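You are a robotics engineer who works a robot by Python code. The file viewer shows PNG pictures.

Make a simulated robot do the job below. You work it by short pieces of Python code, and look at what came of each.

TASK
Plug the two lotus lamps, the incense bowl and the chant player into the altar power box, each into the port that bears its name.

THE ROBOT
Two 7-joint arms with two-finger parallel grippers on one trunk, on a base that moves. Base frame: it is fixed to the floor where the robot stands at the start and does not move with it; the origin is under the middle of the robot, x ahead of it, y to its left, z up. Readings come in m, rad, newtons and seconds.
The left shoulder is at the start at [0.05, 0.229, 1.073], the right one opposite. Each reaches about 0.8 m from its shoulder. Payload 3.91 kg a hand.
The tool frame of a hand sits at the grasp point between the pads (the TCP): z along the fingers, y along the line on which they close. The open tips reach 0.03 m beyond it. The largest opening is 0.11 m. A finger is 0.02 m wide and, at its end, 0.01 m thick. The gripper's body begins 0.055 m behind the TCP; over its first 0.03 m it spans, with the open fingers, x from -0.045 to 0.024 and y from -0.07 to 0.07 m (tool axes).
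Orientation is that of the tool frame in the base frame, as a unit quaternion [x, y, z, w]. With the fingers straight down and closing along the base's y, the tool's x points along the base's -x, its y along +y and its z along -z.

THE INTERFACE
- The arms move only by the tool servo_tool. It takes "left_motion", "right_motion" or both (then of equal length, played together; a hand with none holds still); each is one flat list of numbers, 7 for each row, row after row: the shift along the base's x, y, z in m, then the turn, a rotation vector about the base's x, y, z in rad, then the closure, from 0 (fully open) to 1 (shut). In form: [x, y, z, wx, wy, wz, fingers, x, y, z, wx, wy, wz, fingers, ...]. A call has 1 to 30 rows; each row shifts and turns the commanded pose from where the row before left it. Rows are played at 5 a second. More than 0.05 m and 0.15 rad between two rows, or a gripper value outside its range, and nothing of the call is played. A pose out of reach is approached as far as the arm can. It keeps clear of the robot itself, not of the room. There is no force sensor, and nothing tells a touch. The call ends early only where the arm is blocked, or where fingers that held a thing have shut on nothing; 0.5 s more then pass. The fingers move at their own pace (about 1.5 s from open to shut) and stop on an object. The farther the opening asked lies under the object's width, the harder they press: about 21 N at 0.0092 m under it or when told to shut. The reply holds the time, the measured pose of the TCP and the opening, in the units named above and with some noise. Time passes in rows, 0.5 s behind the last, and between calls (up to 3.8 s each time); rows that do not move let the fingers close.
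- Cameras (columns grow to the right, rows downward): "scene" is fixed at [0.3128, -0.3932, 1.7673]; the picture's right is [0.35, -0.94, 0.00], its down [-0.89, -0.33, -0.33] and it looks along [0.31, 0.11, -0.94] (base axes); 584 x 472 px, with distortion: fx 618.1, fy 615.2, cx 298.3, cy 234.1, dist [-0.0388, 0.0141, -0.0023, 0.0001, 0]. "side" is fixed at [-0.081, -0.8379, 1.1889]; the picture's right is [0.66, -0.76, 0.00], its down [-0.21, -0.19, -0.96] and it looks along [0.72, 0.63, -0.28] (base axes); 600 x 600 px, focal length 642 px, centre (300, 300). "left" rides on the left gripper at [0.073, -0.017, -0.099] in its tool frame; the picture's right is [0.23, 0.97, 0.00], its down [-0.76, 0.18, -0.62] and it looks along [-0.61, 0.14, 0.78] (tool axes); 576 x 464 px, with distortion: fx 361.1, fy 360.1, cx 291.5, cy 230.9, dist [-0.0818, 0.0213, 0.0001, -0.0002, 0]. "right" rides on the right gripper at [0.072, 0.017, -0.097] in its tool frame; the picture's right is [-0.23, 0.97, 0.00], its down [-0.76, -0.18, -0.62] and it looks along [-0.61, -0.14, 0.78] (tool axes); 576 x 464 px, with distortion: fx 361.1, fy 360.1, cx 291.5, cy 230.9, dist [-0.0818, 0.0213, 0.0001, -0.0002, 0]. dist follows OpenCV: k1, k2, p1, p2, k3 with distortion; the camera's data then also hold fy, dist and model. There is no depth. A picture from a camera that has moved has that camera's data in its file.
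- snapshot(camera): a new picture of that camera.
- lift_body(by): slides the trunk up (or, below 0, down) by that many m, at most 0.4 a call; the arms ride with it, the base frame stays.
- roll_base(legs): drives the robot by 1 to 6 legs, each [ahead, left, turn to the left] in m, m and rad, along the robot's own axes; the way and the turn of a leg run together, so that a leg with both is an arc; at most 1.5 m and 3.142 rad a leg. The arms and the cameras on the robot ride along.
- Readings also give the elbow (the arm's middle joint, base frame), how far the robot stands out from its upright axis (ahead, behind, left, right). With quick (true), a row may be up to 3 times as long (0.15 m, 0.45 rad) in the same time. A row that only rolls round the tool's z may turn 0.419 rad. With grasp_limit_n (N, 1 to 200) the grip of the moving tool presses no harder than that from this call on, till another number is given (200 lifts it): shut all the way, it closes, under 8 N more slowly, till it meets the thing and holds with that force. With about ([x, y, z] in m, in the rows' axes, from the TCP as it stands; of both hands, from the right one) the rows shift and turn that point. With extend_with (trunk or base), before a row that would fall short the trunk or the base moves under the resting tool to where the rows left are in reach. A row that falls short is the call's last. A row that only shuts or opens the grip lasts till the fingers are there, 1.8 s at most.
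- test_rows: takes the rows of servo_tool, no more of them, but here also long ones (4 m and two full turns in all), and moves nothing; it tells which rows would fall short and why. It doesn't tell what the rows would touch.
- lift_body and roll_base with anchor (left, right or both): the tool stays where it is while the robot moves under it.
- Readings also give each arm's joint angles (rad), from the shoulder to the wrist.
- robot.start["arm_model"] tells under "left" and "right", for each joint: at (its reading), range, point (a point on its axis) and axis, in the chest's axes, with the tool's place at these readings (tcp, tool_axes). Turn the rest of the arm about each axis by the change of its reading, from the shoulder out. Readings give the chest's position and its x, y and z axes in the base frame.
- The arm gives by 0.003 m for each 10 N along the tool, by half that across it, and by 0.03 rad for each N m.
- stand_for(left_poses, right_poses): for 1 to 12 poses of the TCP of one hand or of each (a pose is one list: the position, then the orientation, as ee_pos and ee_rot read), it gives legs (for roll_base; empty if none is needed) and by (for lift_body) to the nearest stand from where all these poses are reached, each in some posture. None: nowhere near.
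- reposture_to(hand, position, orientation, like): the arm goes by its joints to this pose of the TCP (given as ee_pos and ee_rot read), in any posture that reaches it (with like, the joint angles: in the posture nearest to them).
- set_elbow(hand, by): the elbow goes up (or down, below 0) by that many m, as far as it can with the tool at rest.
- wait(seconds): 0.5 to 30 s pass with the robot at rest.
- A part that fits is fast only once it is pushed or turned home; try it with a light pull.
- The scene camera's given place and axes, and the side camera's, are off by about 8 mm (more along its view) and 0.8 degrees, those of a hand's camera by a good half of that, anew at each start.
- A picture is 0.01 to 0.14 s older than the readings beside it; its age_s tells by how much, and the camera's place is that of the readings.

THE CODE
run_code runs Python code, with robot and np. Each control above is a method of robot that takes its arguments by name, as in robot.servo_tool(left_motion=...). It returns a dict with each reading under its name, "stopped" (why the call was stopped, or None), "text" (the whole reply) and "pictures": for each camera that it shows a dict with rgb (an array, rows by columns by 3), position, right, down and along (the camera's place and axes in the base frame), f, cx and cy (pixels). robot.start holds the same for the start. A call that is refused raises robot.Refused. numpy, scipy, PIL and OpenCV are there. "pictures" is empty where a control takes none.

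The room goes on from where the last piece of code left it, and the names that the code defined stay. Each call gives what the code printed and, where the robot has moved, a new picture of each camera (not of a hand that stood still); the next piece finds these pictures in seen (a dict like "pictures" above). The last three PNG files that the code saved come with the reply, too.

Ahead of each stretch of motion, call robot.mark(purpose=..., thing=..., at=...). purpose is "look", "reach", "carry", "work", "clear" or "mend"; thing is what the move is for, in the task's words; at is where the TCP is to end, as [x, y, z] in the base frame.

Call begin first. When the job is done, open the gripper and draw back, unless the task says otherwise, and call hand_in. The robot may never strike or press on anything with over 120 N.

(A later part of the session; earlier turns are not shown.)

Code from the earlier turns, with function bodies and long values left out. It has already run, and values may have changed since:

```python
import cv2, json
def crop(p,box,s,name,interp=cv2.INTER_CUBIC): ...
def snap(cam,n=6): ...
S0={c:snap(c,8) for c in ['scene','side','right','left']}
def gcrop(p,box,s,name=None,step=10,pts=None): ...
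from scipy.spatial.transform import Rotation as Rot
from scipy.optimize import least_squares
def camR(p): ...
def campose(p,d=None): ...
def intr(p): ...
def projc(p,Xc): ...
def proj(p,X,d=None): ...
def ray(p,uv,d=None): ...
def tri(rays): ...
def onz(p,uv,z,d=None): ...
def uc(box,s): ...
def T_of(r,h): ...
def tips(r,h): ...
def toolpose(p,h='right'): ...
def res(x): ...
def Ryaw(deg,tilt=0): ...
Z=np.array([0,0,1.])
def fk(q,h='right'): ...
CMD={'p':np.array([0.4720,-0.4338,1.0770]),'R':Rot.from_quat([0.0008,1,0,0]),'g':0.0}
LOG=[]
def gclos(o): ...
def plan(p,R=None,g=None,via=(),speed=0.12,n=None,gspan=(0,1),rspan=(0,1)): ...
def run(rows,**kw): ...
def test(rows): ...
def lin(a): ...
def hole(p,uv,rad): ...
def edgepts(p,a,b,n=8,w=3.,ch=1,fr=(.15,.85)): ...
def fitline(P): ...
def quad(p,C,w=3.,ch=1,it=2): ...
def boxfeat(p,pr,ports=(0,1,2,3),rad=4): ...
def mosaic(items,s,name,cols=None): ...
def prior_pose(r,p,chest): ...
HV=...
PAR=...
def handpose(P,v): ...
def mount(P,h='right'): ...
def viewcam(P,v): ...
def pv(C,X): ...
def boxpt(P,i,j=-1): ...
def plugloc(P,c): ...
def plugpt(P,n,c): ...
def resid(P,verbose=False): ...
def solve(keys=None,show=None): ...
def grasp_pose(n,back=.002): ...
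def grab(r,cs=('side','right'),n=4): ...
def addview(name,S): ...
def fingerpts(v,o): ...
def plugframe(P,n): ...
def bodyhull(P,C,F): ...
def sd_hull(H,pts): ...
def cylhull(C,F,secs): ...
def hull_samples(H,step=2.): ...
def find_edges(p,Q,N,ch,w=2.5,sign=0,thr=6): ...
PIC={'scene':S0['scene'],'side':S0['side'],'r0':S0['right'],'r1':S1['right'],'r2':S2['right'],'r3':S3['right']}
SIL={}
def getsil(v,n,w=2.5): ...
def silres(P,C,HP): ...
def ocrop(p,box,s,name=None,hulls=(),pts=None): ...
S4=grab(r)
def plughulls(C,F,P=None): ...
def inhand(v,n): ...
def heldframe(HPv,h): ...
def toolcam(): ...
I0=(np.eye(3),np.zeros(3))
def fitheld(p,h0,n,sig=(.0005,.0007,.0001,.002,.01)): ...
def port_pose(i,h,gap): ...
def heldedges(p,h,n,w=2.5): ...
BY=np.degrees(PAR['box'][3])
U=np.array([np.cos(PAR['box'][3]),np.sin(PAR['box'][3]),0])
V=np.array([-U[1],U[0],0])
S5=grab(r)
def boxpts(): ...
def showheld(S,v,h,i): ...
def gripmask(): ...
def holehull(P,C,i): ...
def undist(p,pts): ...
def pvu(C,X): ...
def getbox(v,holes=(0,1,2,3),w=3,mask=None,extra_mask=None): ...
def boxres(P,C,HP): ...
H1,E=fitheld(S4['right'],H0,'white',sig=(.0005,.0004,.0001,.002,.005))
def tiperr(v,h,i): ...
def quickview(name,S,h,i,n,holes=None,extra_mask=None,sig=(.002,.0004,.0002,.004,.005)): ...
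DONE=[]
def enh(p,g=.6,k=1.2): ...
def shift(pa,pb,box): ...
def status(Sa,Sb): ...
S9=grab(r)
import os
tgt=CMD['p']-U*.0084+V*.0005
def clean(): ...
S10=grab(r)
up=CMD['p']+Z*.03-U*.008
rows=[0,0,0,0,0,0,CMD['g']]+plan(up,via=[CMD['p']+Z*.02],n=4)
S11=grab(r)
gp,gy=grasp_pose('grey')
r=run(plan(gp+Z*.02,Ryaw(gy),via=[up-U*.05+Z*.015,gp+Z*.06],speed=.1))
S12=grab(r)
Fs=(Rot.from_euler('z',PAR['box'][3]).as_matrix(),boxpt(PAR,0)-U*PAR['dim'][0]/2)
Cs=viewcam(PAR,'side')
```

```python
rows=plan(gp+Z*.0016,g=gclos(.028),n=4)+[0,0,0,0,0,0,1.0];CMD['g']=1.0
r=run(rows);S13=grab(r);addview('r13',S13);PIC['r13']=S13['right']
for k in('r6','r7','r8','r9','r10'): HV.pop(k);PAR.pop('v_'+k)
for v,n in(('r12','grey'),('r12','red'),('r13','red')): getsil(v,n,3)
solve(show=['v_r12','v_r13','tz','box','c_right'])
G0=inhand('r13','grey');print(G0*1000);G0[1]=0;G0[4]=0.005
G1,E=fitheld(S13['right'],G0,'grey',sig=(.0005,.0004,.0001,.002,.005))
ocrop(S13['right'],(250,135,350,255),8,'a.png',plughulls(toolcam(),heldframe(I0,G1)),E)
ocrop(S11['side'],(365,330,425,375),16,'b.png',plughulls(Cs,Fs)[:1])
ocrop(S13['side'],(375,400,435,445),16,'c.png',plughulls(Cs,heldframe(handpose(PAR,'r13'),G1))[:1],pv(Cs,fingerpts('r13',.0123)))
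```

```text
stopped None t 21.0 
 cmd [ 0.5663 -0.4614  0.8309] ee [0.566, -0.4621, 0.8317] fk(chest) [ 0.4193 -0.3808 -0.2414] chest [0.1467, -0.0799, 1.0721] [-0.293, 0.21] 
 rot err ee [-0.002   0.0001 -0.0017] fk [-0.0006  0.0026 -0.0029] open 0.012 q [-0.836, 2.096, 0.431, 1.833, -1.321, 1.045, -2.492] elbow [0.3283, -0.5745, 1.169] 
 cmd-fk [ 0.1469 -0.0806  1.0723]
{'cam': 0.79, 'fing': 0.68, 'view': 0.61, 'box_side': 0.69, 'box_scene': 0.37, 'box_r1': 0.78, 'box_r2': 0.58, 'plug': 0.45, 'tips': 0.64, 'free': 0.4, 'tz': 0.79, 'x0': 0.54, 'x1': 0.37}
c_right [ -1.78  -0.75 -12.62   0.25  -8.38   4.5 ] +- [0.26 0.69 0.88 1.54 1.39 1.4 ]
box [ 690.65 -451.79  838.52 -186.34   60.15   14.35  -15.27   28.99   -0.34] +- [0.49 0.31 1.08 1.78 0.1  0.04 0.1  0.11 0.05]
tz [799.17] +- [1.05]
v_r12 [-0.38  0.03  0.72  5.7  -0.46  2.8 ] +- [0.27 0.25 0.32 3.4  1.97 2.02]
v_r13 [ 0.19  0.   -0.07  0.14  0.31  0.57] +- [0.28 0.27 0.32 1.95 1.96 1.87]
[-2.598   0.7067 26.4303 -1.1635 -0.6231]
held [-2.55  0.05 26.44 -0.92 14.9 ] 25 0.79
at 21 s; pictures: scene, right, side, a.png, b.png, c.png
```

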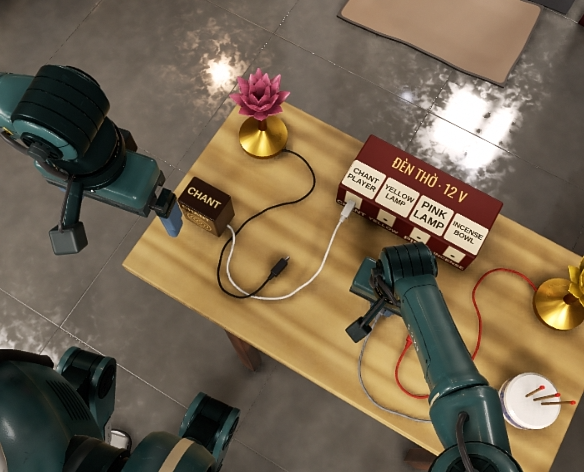

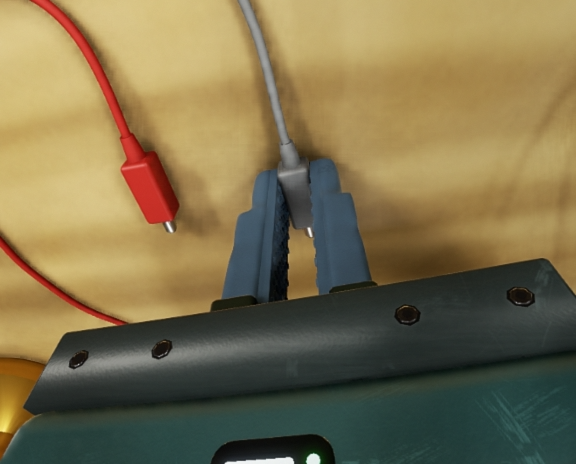

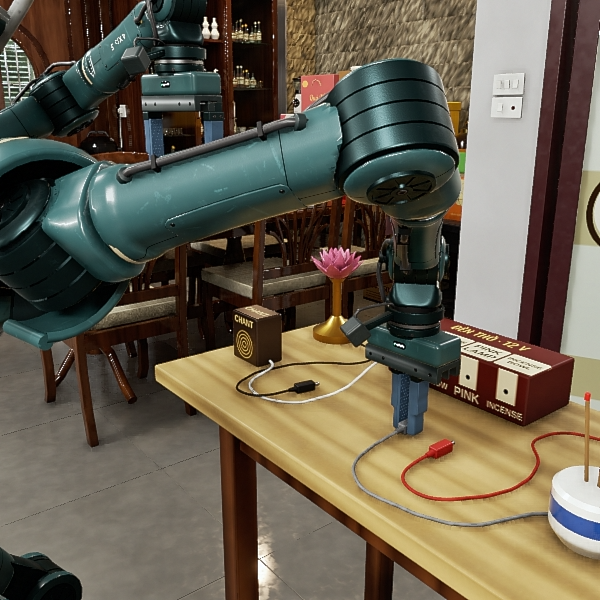

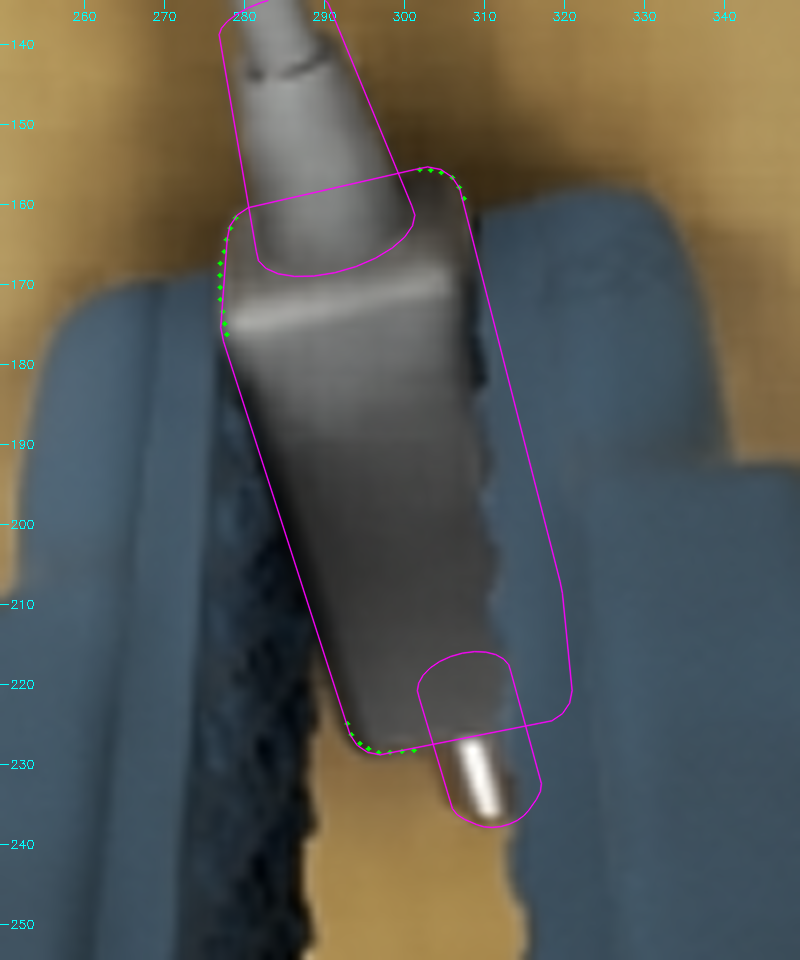

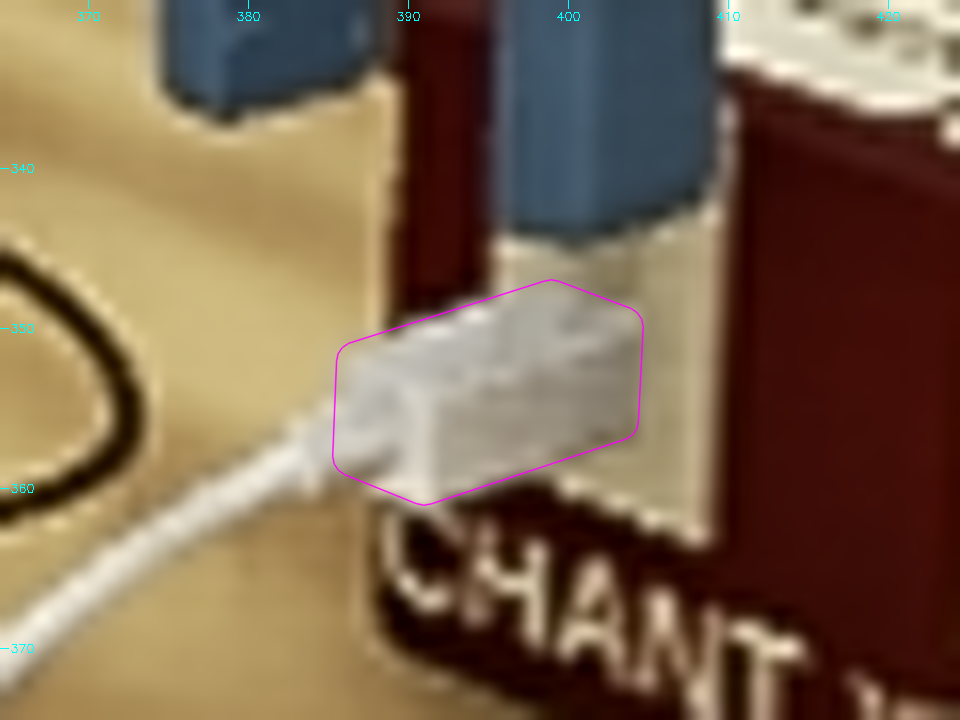

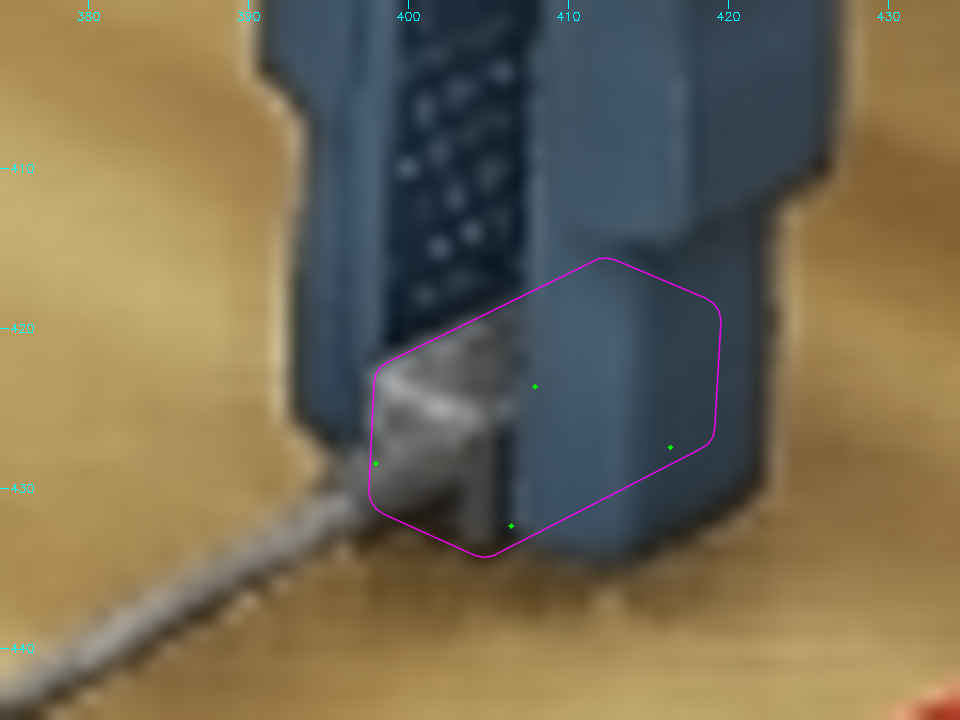

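```python
G1[4]=.011;G1[1]=0
pp,Rp=port_pose(3,G1,.005)
robot.mark(purpose="carry",thing="incense bowl's plug",at=[float(v) for v in pp])
p0=CMD['p']
r=run(plan(pp,Ryaw(BY),via=[p0+Z*.02+U*.005,p0+U*.08+Z*.025,pp-U*.02],speed=.06))
S14=grab(r);DONE=[0]
e,h2,e2=quickview('r14',S14,G1,3,'grey',holes=[1,2,3],sig=(.002,.0004,.00002,.002,.005));status(S13,S14)
```

```text
stopped None t 23.4 
 cmd [ 0.6423 -0.5345  0.865 ] ee [0.6406, -0.5335, 0.8668] fk(chest) [ 0.4951 -0.4532 -0.2066] chest [0.1467, -0.0799, 1.0721] [-0.293, 0.21] 
 rot err ee [-0.0045 -0.0056  0.0016] fk [-0.0049 -0.0053  0.0022] open 0.012 q [-0.967, 2.192, 0.541, 1.372, -1.107, 1.162, -2.81] elbow [0.3588, -0.553, 1.1644] 
 cmd-fk [ 0.1472 -0.0813  1.0715]
view corr [ 0.22 -0.93 -1.07 -1.34  2.29 -0.76] rms 0.53 93
actual-cmd uvz [-1.32 -0.67  1.09]
held [-1.12  0.27 26.45 -0.4  12.31] 28 1.06
tip-hole (u,v,z) mm [-6.19 -0.48  1.22] axis dev (v,z) 0.0122 0.005
tip-hole (u,v,z) mm [-7.62 -0.18  1.2 ] axis dev (v,z) 0.0135 0.0045
plug shift px [array([-0.61,  0.87]), array([2.98, 4.5 ])]
box shift px [0.04 0.07]
at 23 s; pictures: scene, right, side, a.png, b.png, c.png
```

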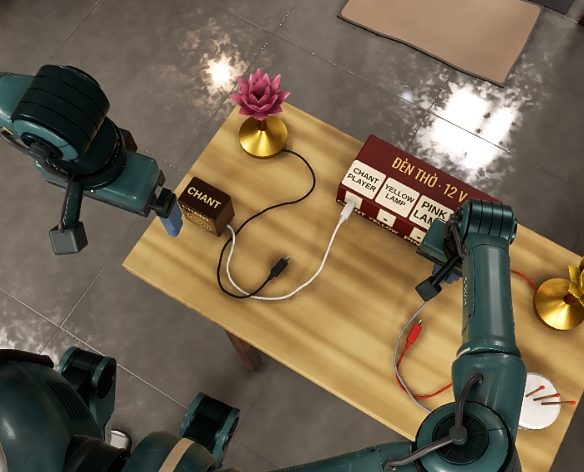

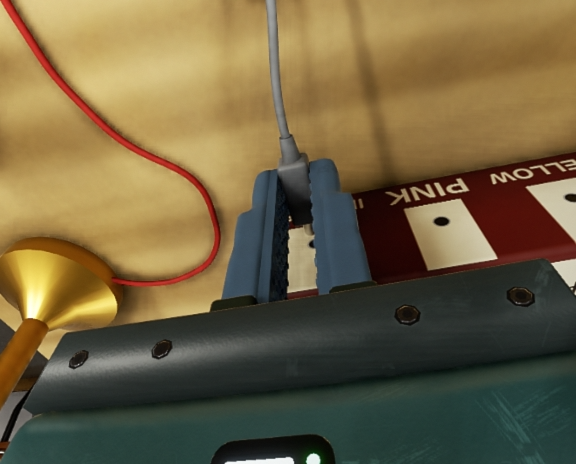

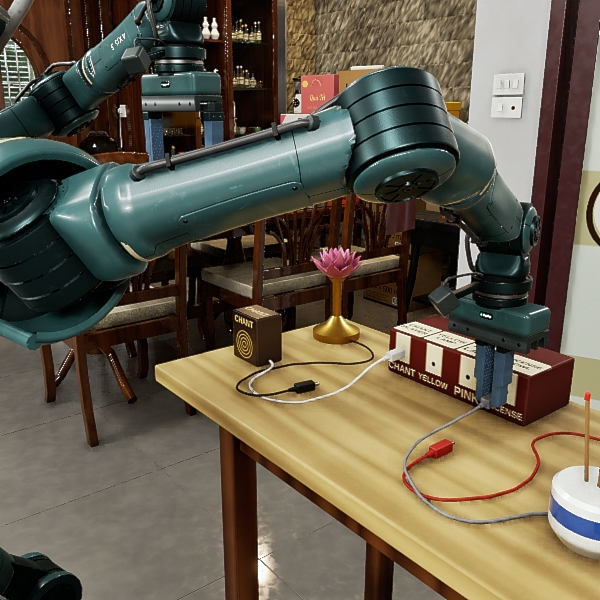

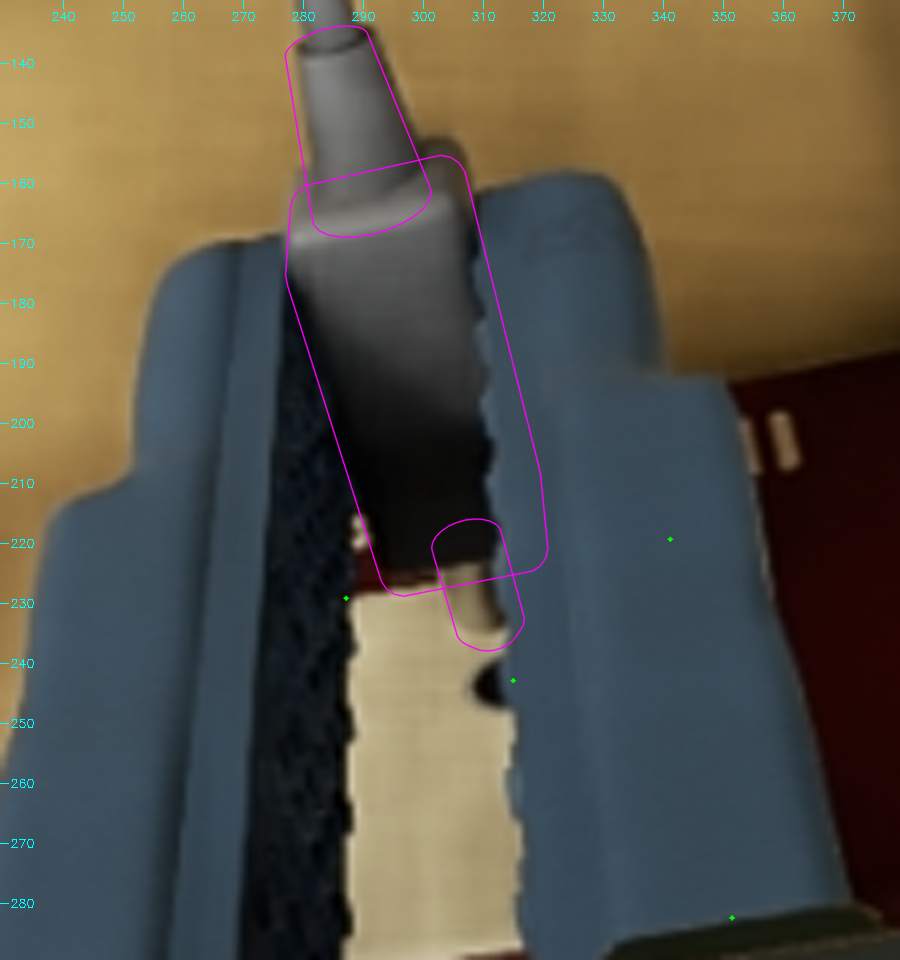

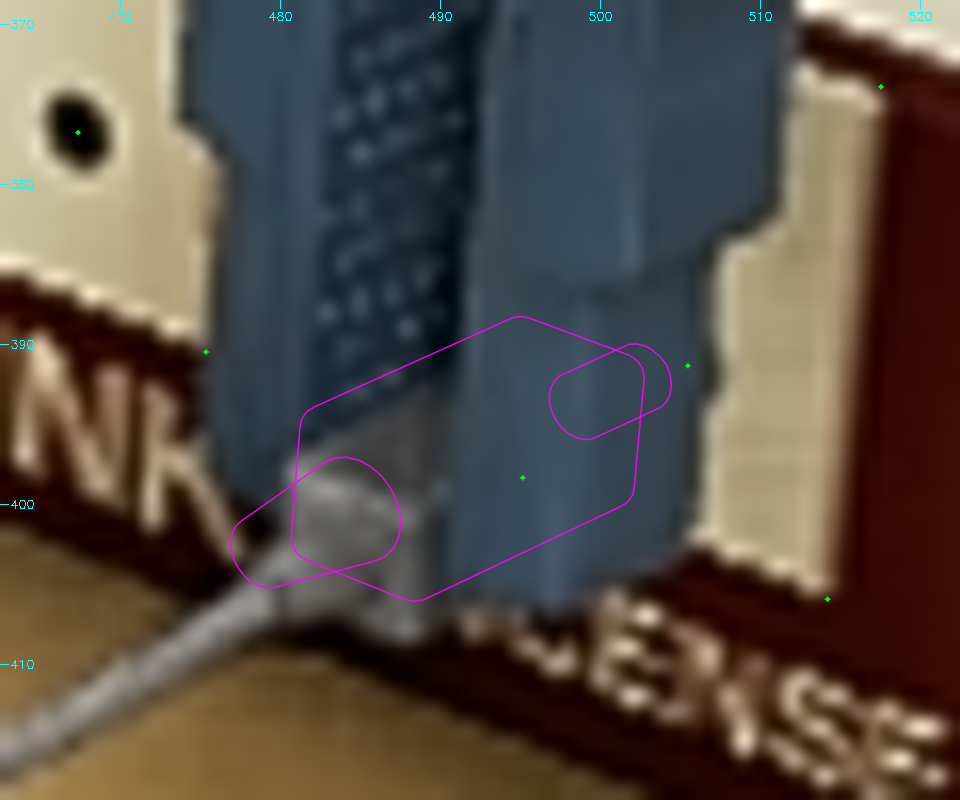

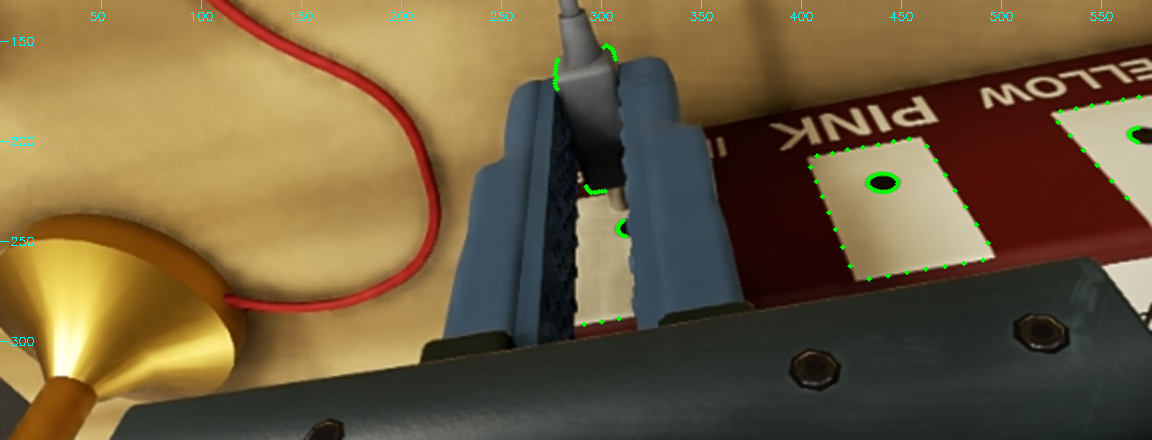

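```python
mosaic([(enh(S['right'],.55,1.3),(265,125,325,255)) for S in(S13,S14)],10,'a.png')
mosaic([(enh(S13['side'],.7,1.3),(385,408,425,443)),(enh(S14['side'],.7,1.3),(468,380,508,415))],18,'b.png')
gcrop(seen['scene'],(330,230,584,460),5,'c.png')
for S in(S13,S14):
    g=S['right']['rgb'][...,1]
    print('ring',g[132:148,285].round().astype(int));print('edge',g[160:180,291].round().astype(int));print('front',g[220:240,308].round().astype(int),g[228:242,311].round().astype(int))
```

```text
ring [118 124 129 132 137 139 142 146 143 143 144 132 120 155 158 156]
edge [132 132 129 125 122 117 111 106 102 108 124 138 150 154 142 126 119 118 116 115]
front [ 76  76  78  82  84  85  90 160 231 226 210 178 145 121 102  90  89 112 122 125] [106 106 118 136 162 186 203 216 213 125 121 126 127 129]
ring [108 107 105 102 101  97  80 112 124 123 125 128 129 129 129 127]
edge [ 94  94  94  98 110 122 130 135 123 105  98  96  91  90  88  85  85  82  80  78]
front [ 16  17  15  31  90 104 103 105 108 114 118 123 126 128 130 148 164 157 155 156] [ 33  40  46  56  69  77  86 118 156 156 158 140  89  32]
at 23 s; pictures: a.png, b.png, c.png
```

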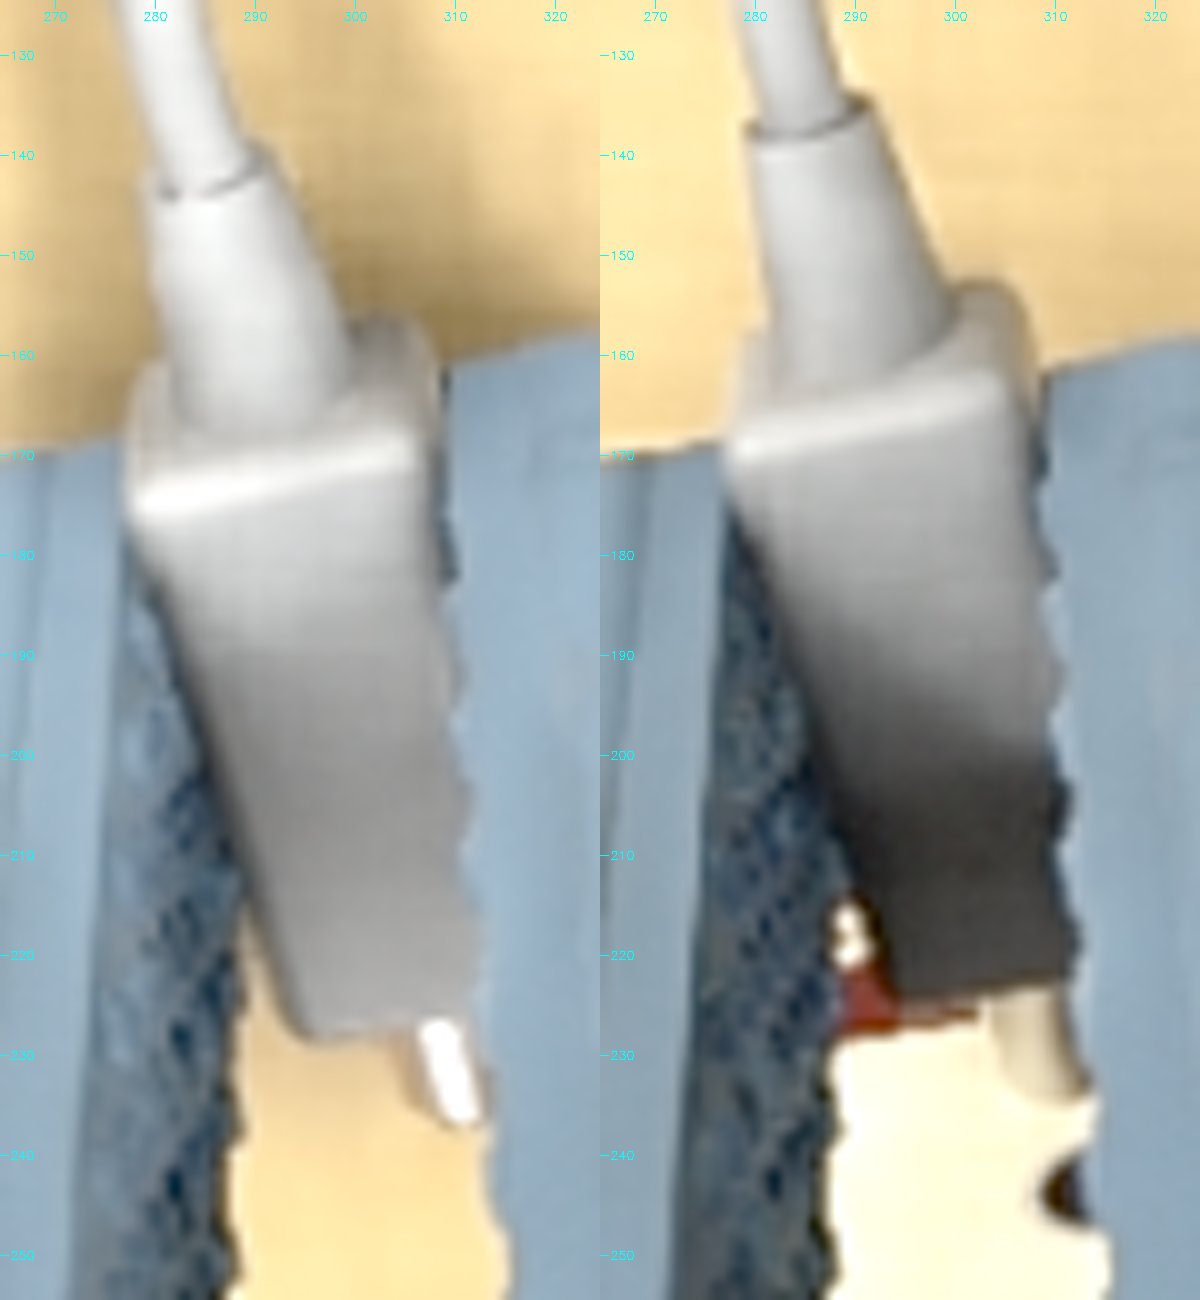

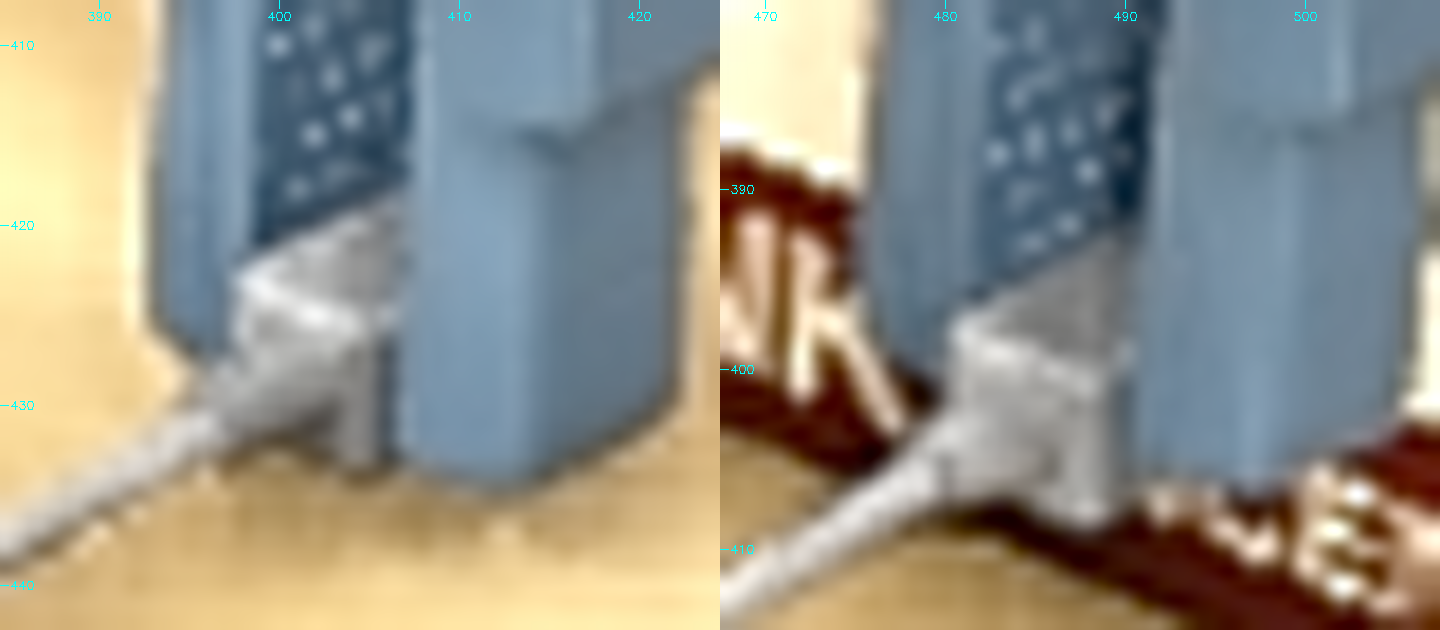

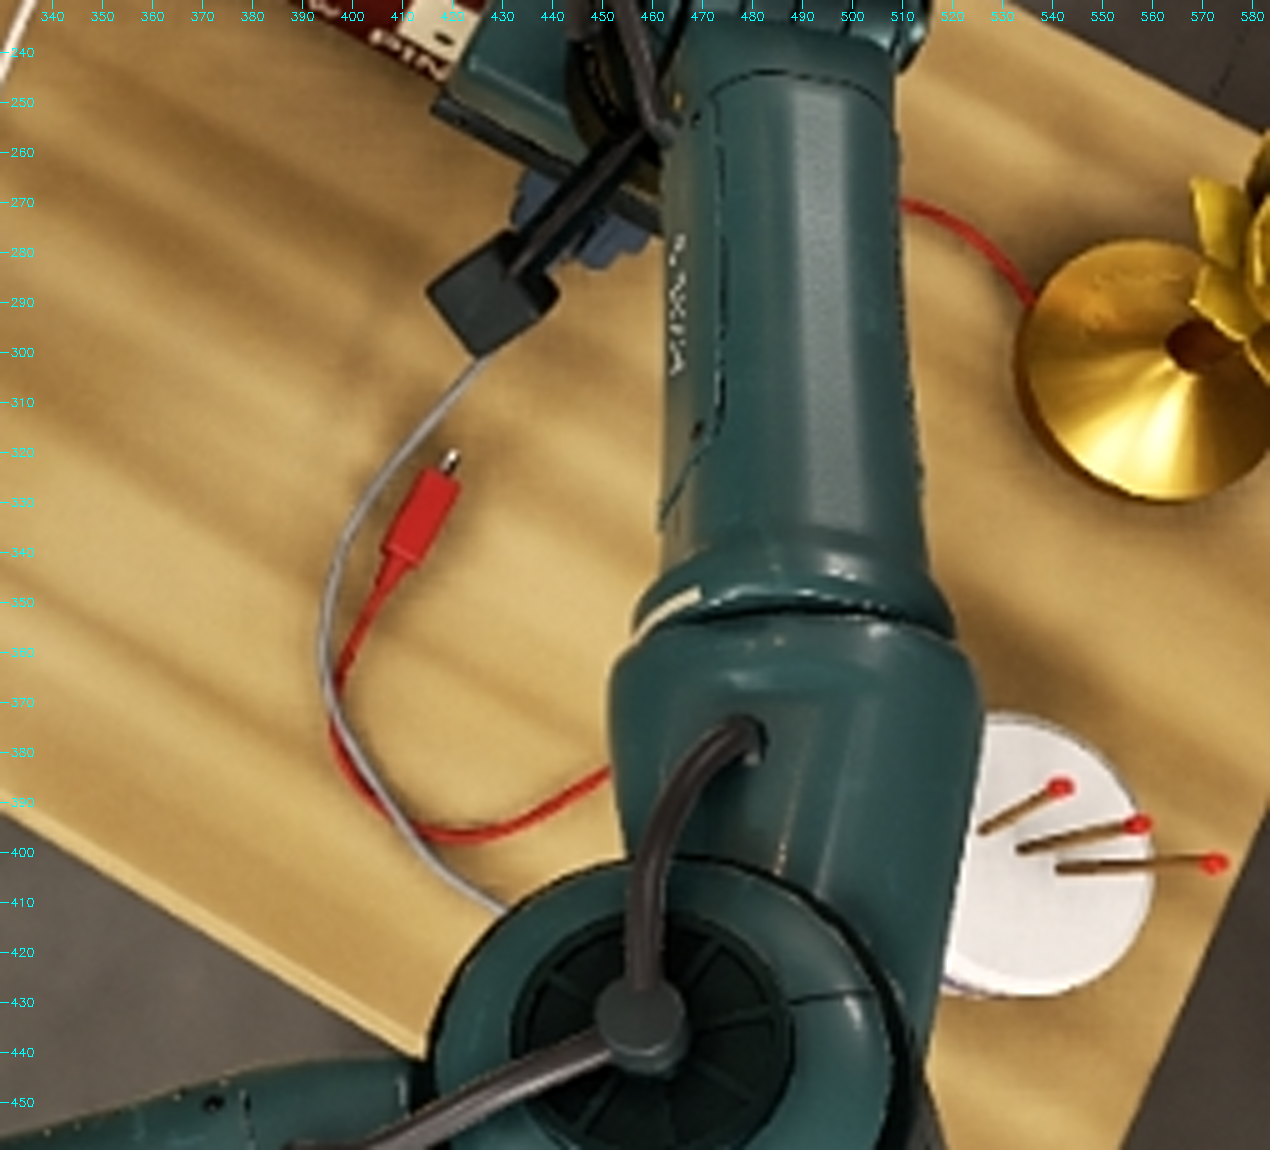

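```python
getbox('r14',[1,2,3],2)
SIL.pop(('r12','grey'))
solve(show=['v_r12','v_r13','v_r14','tz','box','c_right'])
G0=inhand('r13','grey');print(G0*1000);G0[1]=0;G0[4]=0.008
G1,E=fitheld(S13['right'],G0,'grey',sig=(.0005,.0004,.0001,.002,.005))
hl=PAR['dim'][0]/2;hh=PAR['dim'][2]/2;rr_=PAR['rad'][0]
def rowat(h,xz,col):
    F=heldframe(I0,h);P2=pv(toolcam(),np.array([[xz[0],-.004,xz[1]],[xz[0],.004,xz[1]]])@F[0].T+F[1]);return P2[0,1]+(P2[1,1]-P2[0,1])*(col-P2[0,0])/(P2[1,0]-P2[0,0])
def edgerow(p,col,y0,ch,sign):
    return find_edges(p,np.array([[col,y0]],float),np.array([[0,1.]]),ch,2.5,sign,2)
print(edgerow(S13['right'],299,228,(1,0,-1),1),edgerow(S14['right'],299,224.5,(1,-1,0),1),edgerow(S14['right'],307,223.5,(0,1,0),1),edgerow(S13['right'],303,155.7,(-.8,0,1),1),edgerow(S14['right'],302.5,152.3,(-.8,0,1),1))
for S in(S13,S14):
    g=S['right']['rgb'][...,1]
    o=[]
    for col in(284,288,292,296,300):
        pr=g[158:182,col];i=np.argmax(cv2.GaussianBlur(pr[:,None],(0,0),1)[:,0]-cv2.GaussianBlur(pr[:,None],(0,0),3)[:,0]);w=np.clip(pr[i-3:i+4]-np.linspace(pr[i-3],pr[i+3],7),0,None);o.append(round(float(158+i+(w*np.arange(-3,4)).sum()/w.sum()),2))
    print(o)
FE=[((-hl-.0105,.0025),285,-5.7,.4),((-hl+rr_,hh-rr_),291,-6.0,.3),((-hl+rr_,-hh+rr_),303,-3.4,.4),((hl-rr_,hh-rr_),303,-3.3,.25),((hl+.0072,.0005),311,-2.0,.4)]
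Cs=viewcam(PAR,'side')
def sideedges(S,v,h,w=1.8):
    F=heldframe(handpose(PAR,v),h)
    Q=pv(Cs,np.array([[x,hh-.0008,hh-.0003] for x in np.linspace(-.011,.001,6)])@F[0].T+F[1]);d=Q[-1]-Q[0];n=np.array([d[1],-d[0]])/np.linalg.norm(d)
    return find_edges(S['side'],Q,np.repeat(n[None],6,0),(1,0,0),w,-1,4)
E13=sideedges(S13,'r13',G1);b13=sd_hull(bodyhull(PAR,Cs,heldframe(handpose(PAR,'r13'),G1)),E13);print('side bias r13',b13)
for S,v in((S4,'r4'),(S5,'r5')): print('side bias',v,sd_hull(bodyhull(PAR,Cs,heldframe(handpose(PAR,v),H1)),sideedges(S,v,H1)))
def mk(x): h=G1.copy();h[[0,2,3]]=x;return h
def fh(x): return np.array([(rowat(mk(x),xz,c_)-rowat(G1,xz,c_)-d)/s for xz,c_,d,s in FE])
s=least_squares(fh,G1[[0,2,3]],x_scale=.001);print('hand only',s.x*1000,s.fun,np.sqrt(np.diag(np.linalg.inv(s.jac.T@s.jac)))*1000)
x=np.array([-.0022,.0285,-.08])
for _ in range(2):
    E14=sideedges(S14,'r14',mk(x))
    s=least_squares(lambda x:np.r_[fh(x),(sd_hull(bodyhull(PAR,Cs,heldframe(handpose(PAR,'r14'),mk(x))),E14)-b13.mean())/.4],x,x_scale=.001);x=s.x
print('both',s.x*1000,s.fun,np.sqrt(np.diag(np.linalg.inv(s.jac.T@s.jac)))*1000)
G2=mk(x);tiperr('r14',G2,3)
F=heldframe(handpose(PAR,'r14'),G2)
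ocrop(enh(S14['right'],.55,1.3),(265,125,325,255),10,'a.png',plughulls(toolcam(),heldframe(I0,G2))+[holehull(PAR,viewcam(PAR,'r14'),3)])
ocrop(enh(S14['side'],.7,1.3),(468,380,508,415),24,'b.png',plughulls(Cs,F),np.vstack([E14,pv(Cs,fingerpts('r14',.012))]));os.remove('c.png')
```

```text
{'cam': 0.8, 'fing': 0.65, 'view': 0.43, 'box_side': 0.7, 'box_scene': 0.37, 'box_r1': 0.79, 'box_r2': 0.56, 'plug': 0.45, 'tips': 0.63, 'free': 0.4, 'tz': 0.81, 'x0': 0.41, 'x1': 0.41}
c_right [ -1.58  -0.75 -12.44   0.43  -9.49   3.91] +- [0.24 0.68 0.88 1.47 1.29 1.34]
box [ 690.41 -451.55  838.94 -185.62   60.07   14.32  -15.35   28.83   -0.41] +- [0.47 0.29 1.07 1.65 0.09 0.04 0.09 0.09 0.05]
tz [799.55] +- [1.05]
v_r12 [0.03 0.05 0.05 0.23 0.11 0.18] +- [0.26 0.27 0.34 1.94 1.95 1.84]
v_r13 [0.24 0.08 0.09 0.12 0.17 0.33] +- [0.26 0.27 0.32 1.95 1.95 1.84]
v_r14 [-0.03 -0.63 -0.69 -1.04  0.83 -0.44] +- [0.29 0.3  0.29 1.36 1.67 1.27]
[-2.4604  0.798  26.2396 -1.0311  2.3863]
held [-2.49  0.13 26.24 -0.86 18.18] 27 0.72
[[299.     228.7323]] [[299.     224.8019]] [[307.     223.5649]] [[303.     155.7501]] [[302.5    151.7821]]
[173.95, 173.06, 172.14, 171.2, 170.68]
[167.98, 167.08, 166.12, 165.89, 164.79]
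side bias r13 [0.1271 0.2376 0.0741 0.1979 0.079  0.1444]
side bias r4 [0.0685 0.125  0.0465 0.0583 0.0132 0.1351]
side bias r5 [0.1384 0.1745 0.1226 0.256  0.0819 0.1137]
hand only [ -2.6838  29.5985 -92.592 ] [-0.278   0.6335 -0.2242 -0.6766  0.742 ] [ 0.6806  1.0903 17.1732]
both [ -2.6213  29.5024 -90.2274] [-0.2545  0.724  -0.2975 -0.6786  0.6496  0.4054  0.7404  0.0333 -0.2696 -0.6617 -0.3237] [0.1609 0.2387 8.6531]
tip-hole (u,v,z) mm [-6.23 -0.21  0.32] axis dev (v,z) 0.0194 0.0955
at 23 s; pictures: a.png, b.png
```

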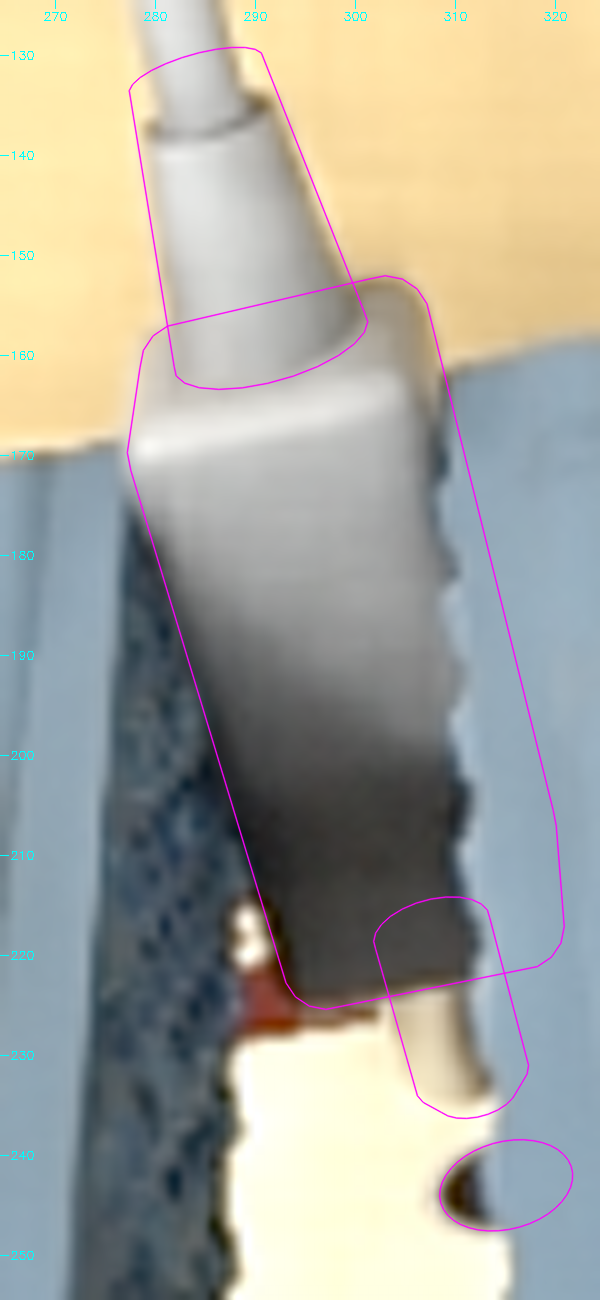

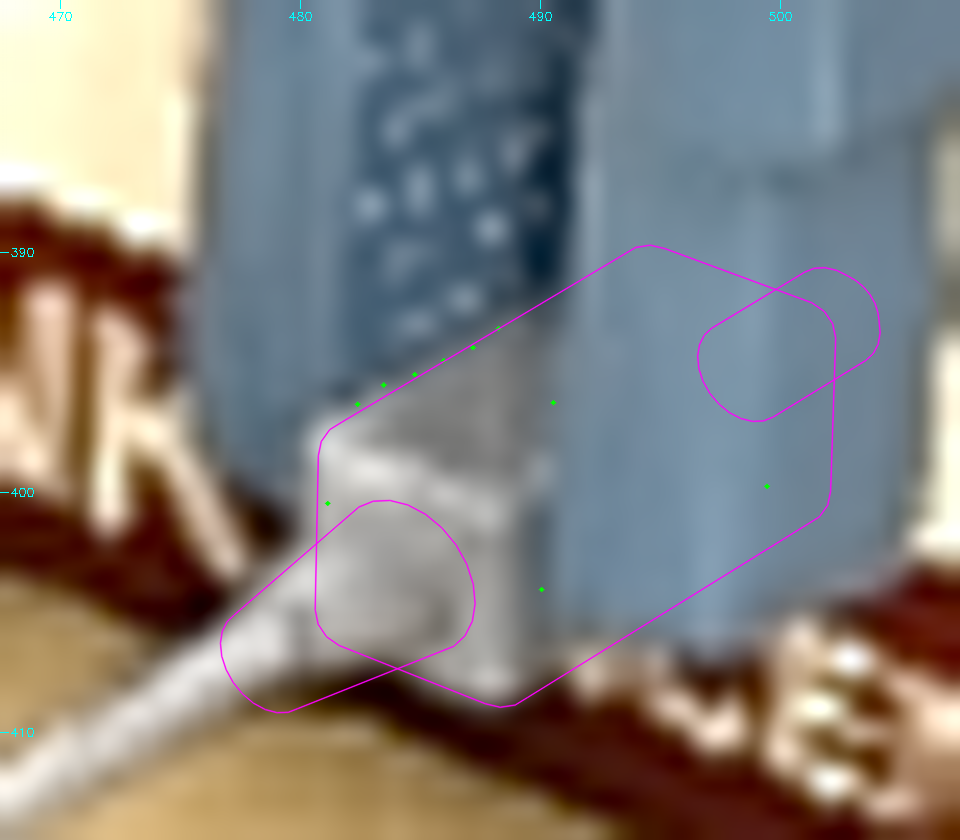

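```python
FE=[((-hl-.0105,.0025),285,-5.7,.4),((-hl+rr_,hh-rr_),291,-5.95,.2),((-hl+rr_,-hh+rr_),303,-3.8,.4),((hl-rr_,hh-rr_),303,-3.55,.25),((hl+.0072,.0005),311,-2.0,.4)]
s=least_squares(lambda x:np.r_[fh(x),(sd_hull(bodyhull(PAR,Cs,heldframe(handpose(PAR,'r14'),mk(x))),E14)-b13.mean())/.4],x,x_scale=.001);print(s.x*1000)
G2=mk(s.x);G2[4]=.012;G2[1]=.0001
e=tiperr('r14',G2,3)
BY=np.degrees(PAR['box'][3]);U=np.array([np.cos(PAR['box'][3]),np.sin(PAR['box'][3]),0]);V=np.array([-U[1],U[0],0])
def corrected(v,h,i,gap,dv=.0002,level=True):
    Rt,tt=handpose(PAR,v);F=heldframe((Rt,tt),h);tip=F[0]@plugloc(PAR,'tip')+F[1]
    dR=Rot.from_rotvec(V*np.arcsin(F[0][2,0])*(1 if level else 0))
    tnew=boxpt(PAR,i)-U*gap+V*dv+dR.apply(tt-tip)
    return CMD['p']+(tnew-tt),dR*CMD['R']
pp,Rp=corrected('r14',G2,3,.003);print(pp-CMD['p'],(Rp*CMD['R'].inv()).as_rotvec())
robot.mark(purpose="carry",thing="incense bowl's plug",at=[float(v) for v in pp])
r=run(plan(pp,Rp,n=4))
S15=grab(r)
e,h2,e2=quickview('r15',S15,G2,3,'grey',holes=[1,2],sig=(.002,.0004,.00002,.002,.005))
print([shift(S14['right'],S15['right'],bx) for bx in[(280,134,288,142),(280,160,303,173)]])
ocrop(enh(S15['right'],.55,1.3),(265,125,325,255),10,'a.png',plughulls(toolcam(),heldframe(I0,G2))+[holehull(PAR,viewcam(PAR,'r15'),3)]);os.remove('c.png')
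```

```text
[ -2.5511  29.5202 -86.7665]
tip-hole (u,v,z) mm [-6.29 -0.39  0.22] axis dev (v,z) 0.0132 0.0921
[ 0.0059 -0.0005  0.0021] [0.017  0.0906 0.    ]
stopped None t 24.5 
 cmd [ 0.6483 -0.535   0.8671] ee [0.6482, -0.5334, 0.8659] fk(chest) [ 0.5028 -0.4535 -0.2052] chest [0.1469, -0.0798, 1.0721] [-0.293, 0.21] 
 rot err ee [-0.0024  0.0024 -0.0005] fk [-0.0028  0.0007  0.001 ] open 0.012 q [-1.052, 2.267, 0.579, 1.223, -1.009, 1.272, -2.89] elbow [0.3824, -0.5391, 1.1604] 
 cmd-fk [ 0.1455 -0.0815  1.0723]
view corr [-0.15 -0.54 -0.4  -0.64 -1.26  0.66] rms 0.37 81
actual-cmd uvz [-0.01  0.14 -0.04]
held [ -2.37  -0.12  29.52 -86.35  13.64] 28 1.26
tip-hole (u,v,z) mm [-1.56  0.78 -1.64] axis dev (v,z) 0.0123 -0.0056
tip-hole (u,v,z) mm [-1.74  0.6  -1.64] axis dev (v,z) 0.014 -0.006
[array([ 0.27, -0.14]), array([ 0.47, -0.29])]
at 24 s; pictures: scene, right, side, b.png, a.png
```

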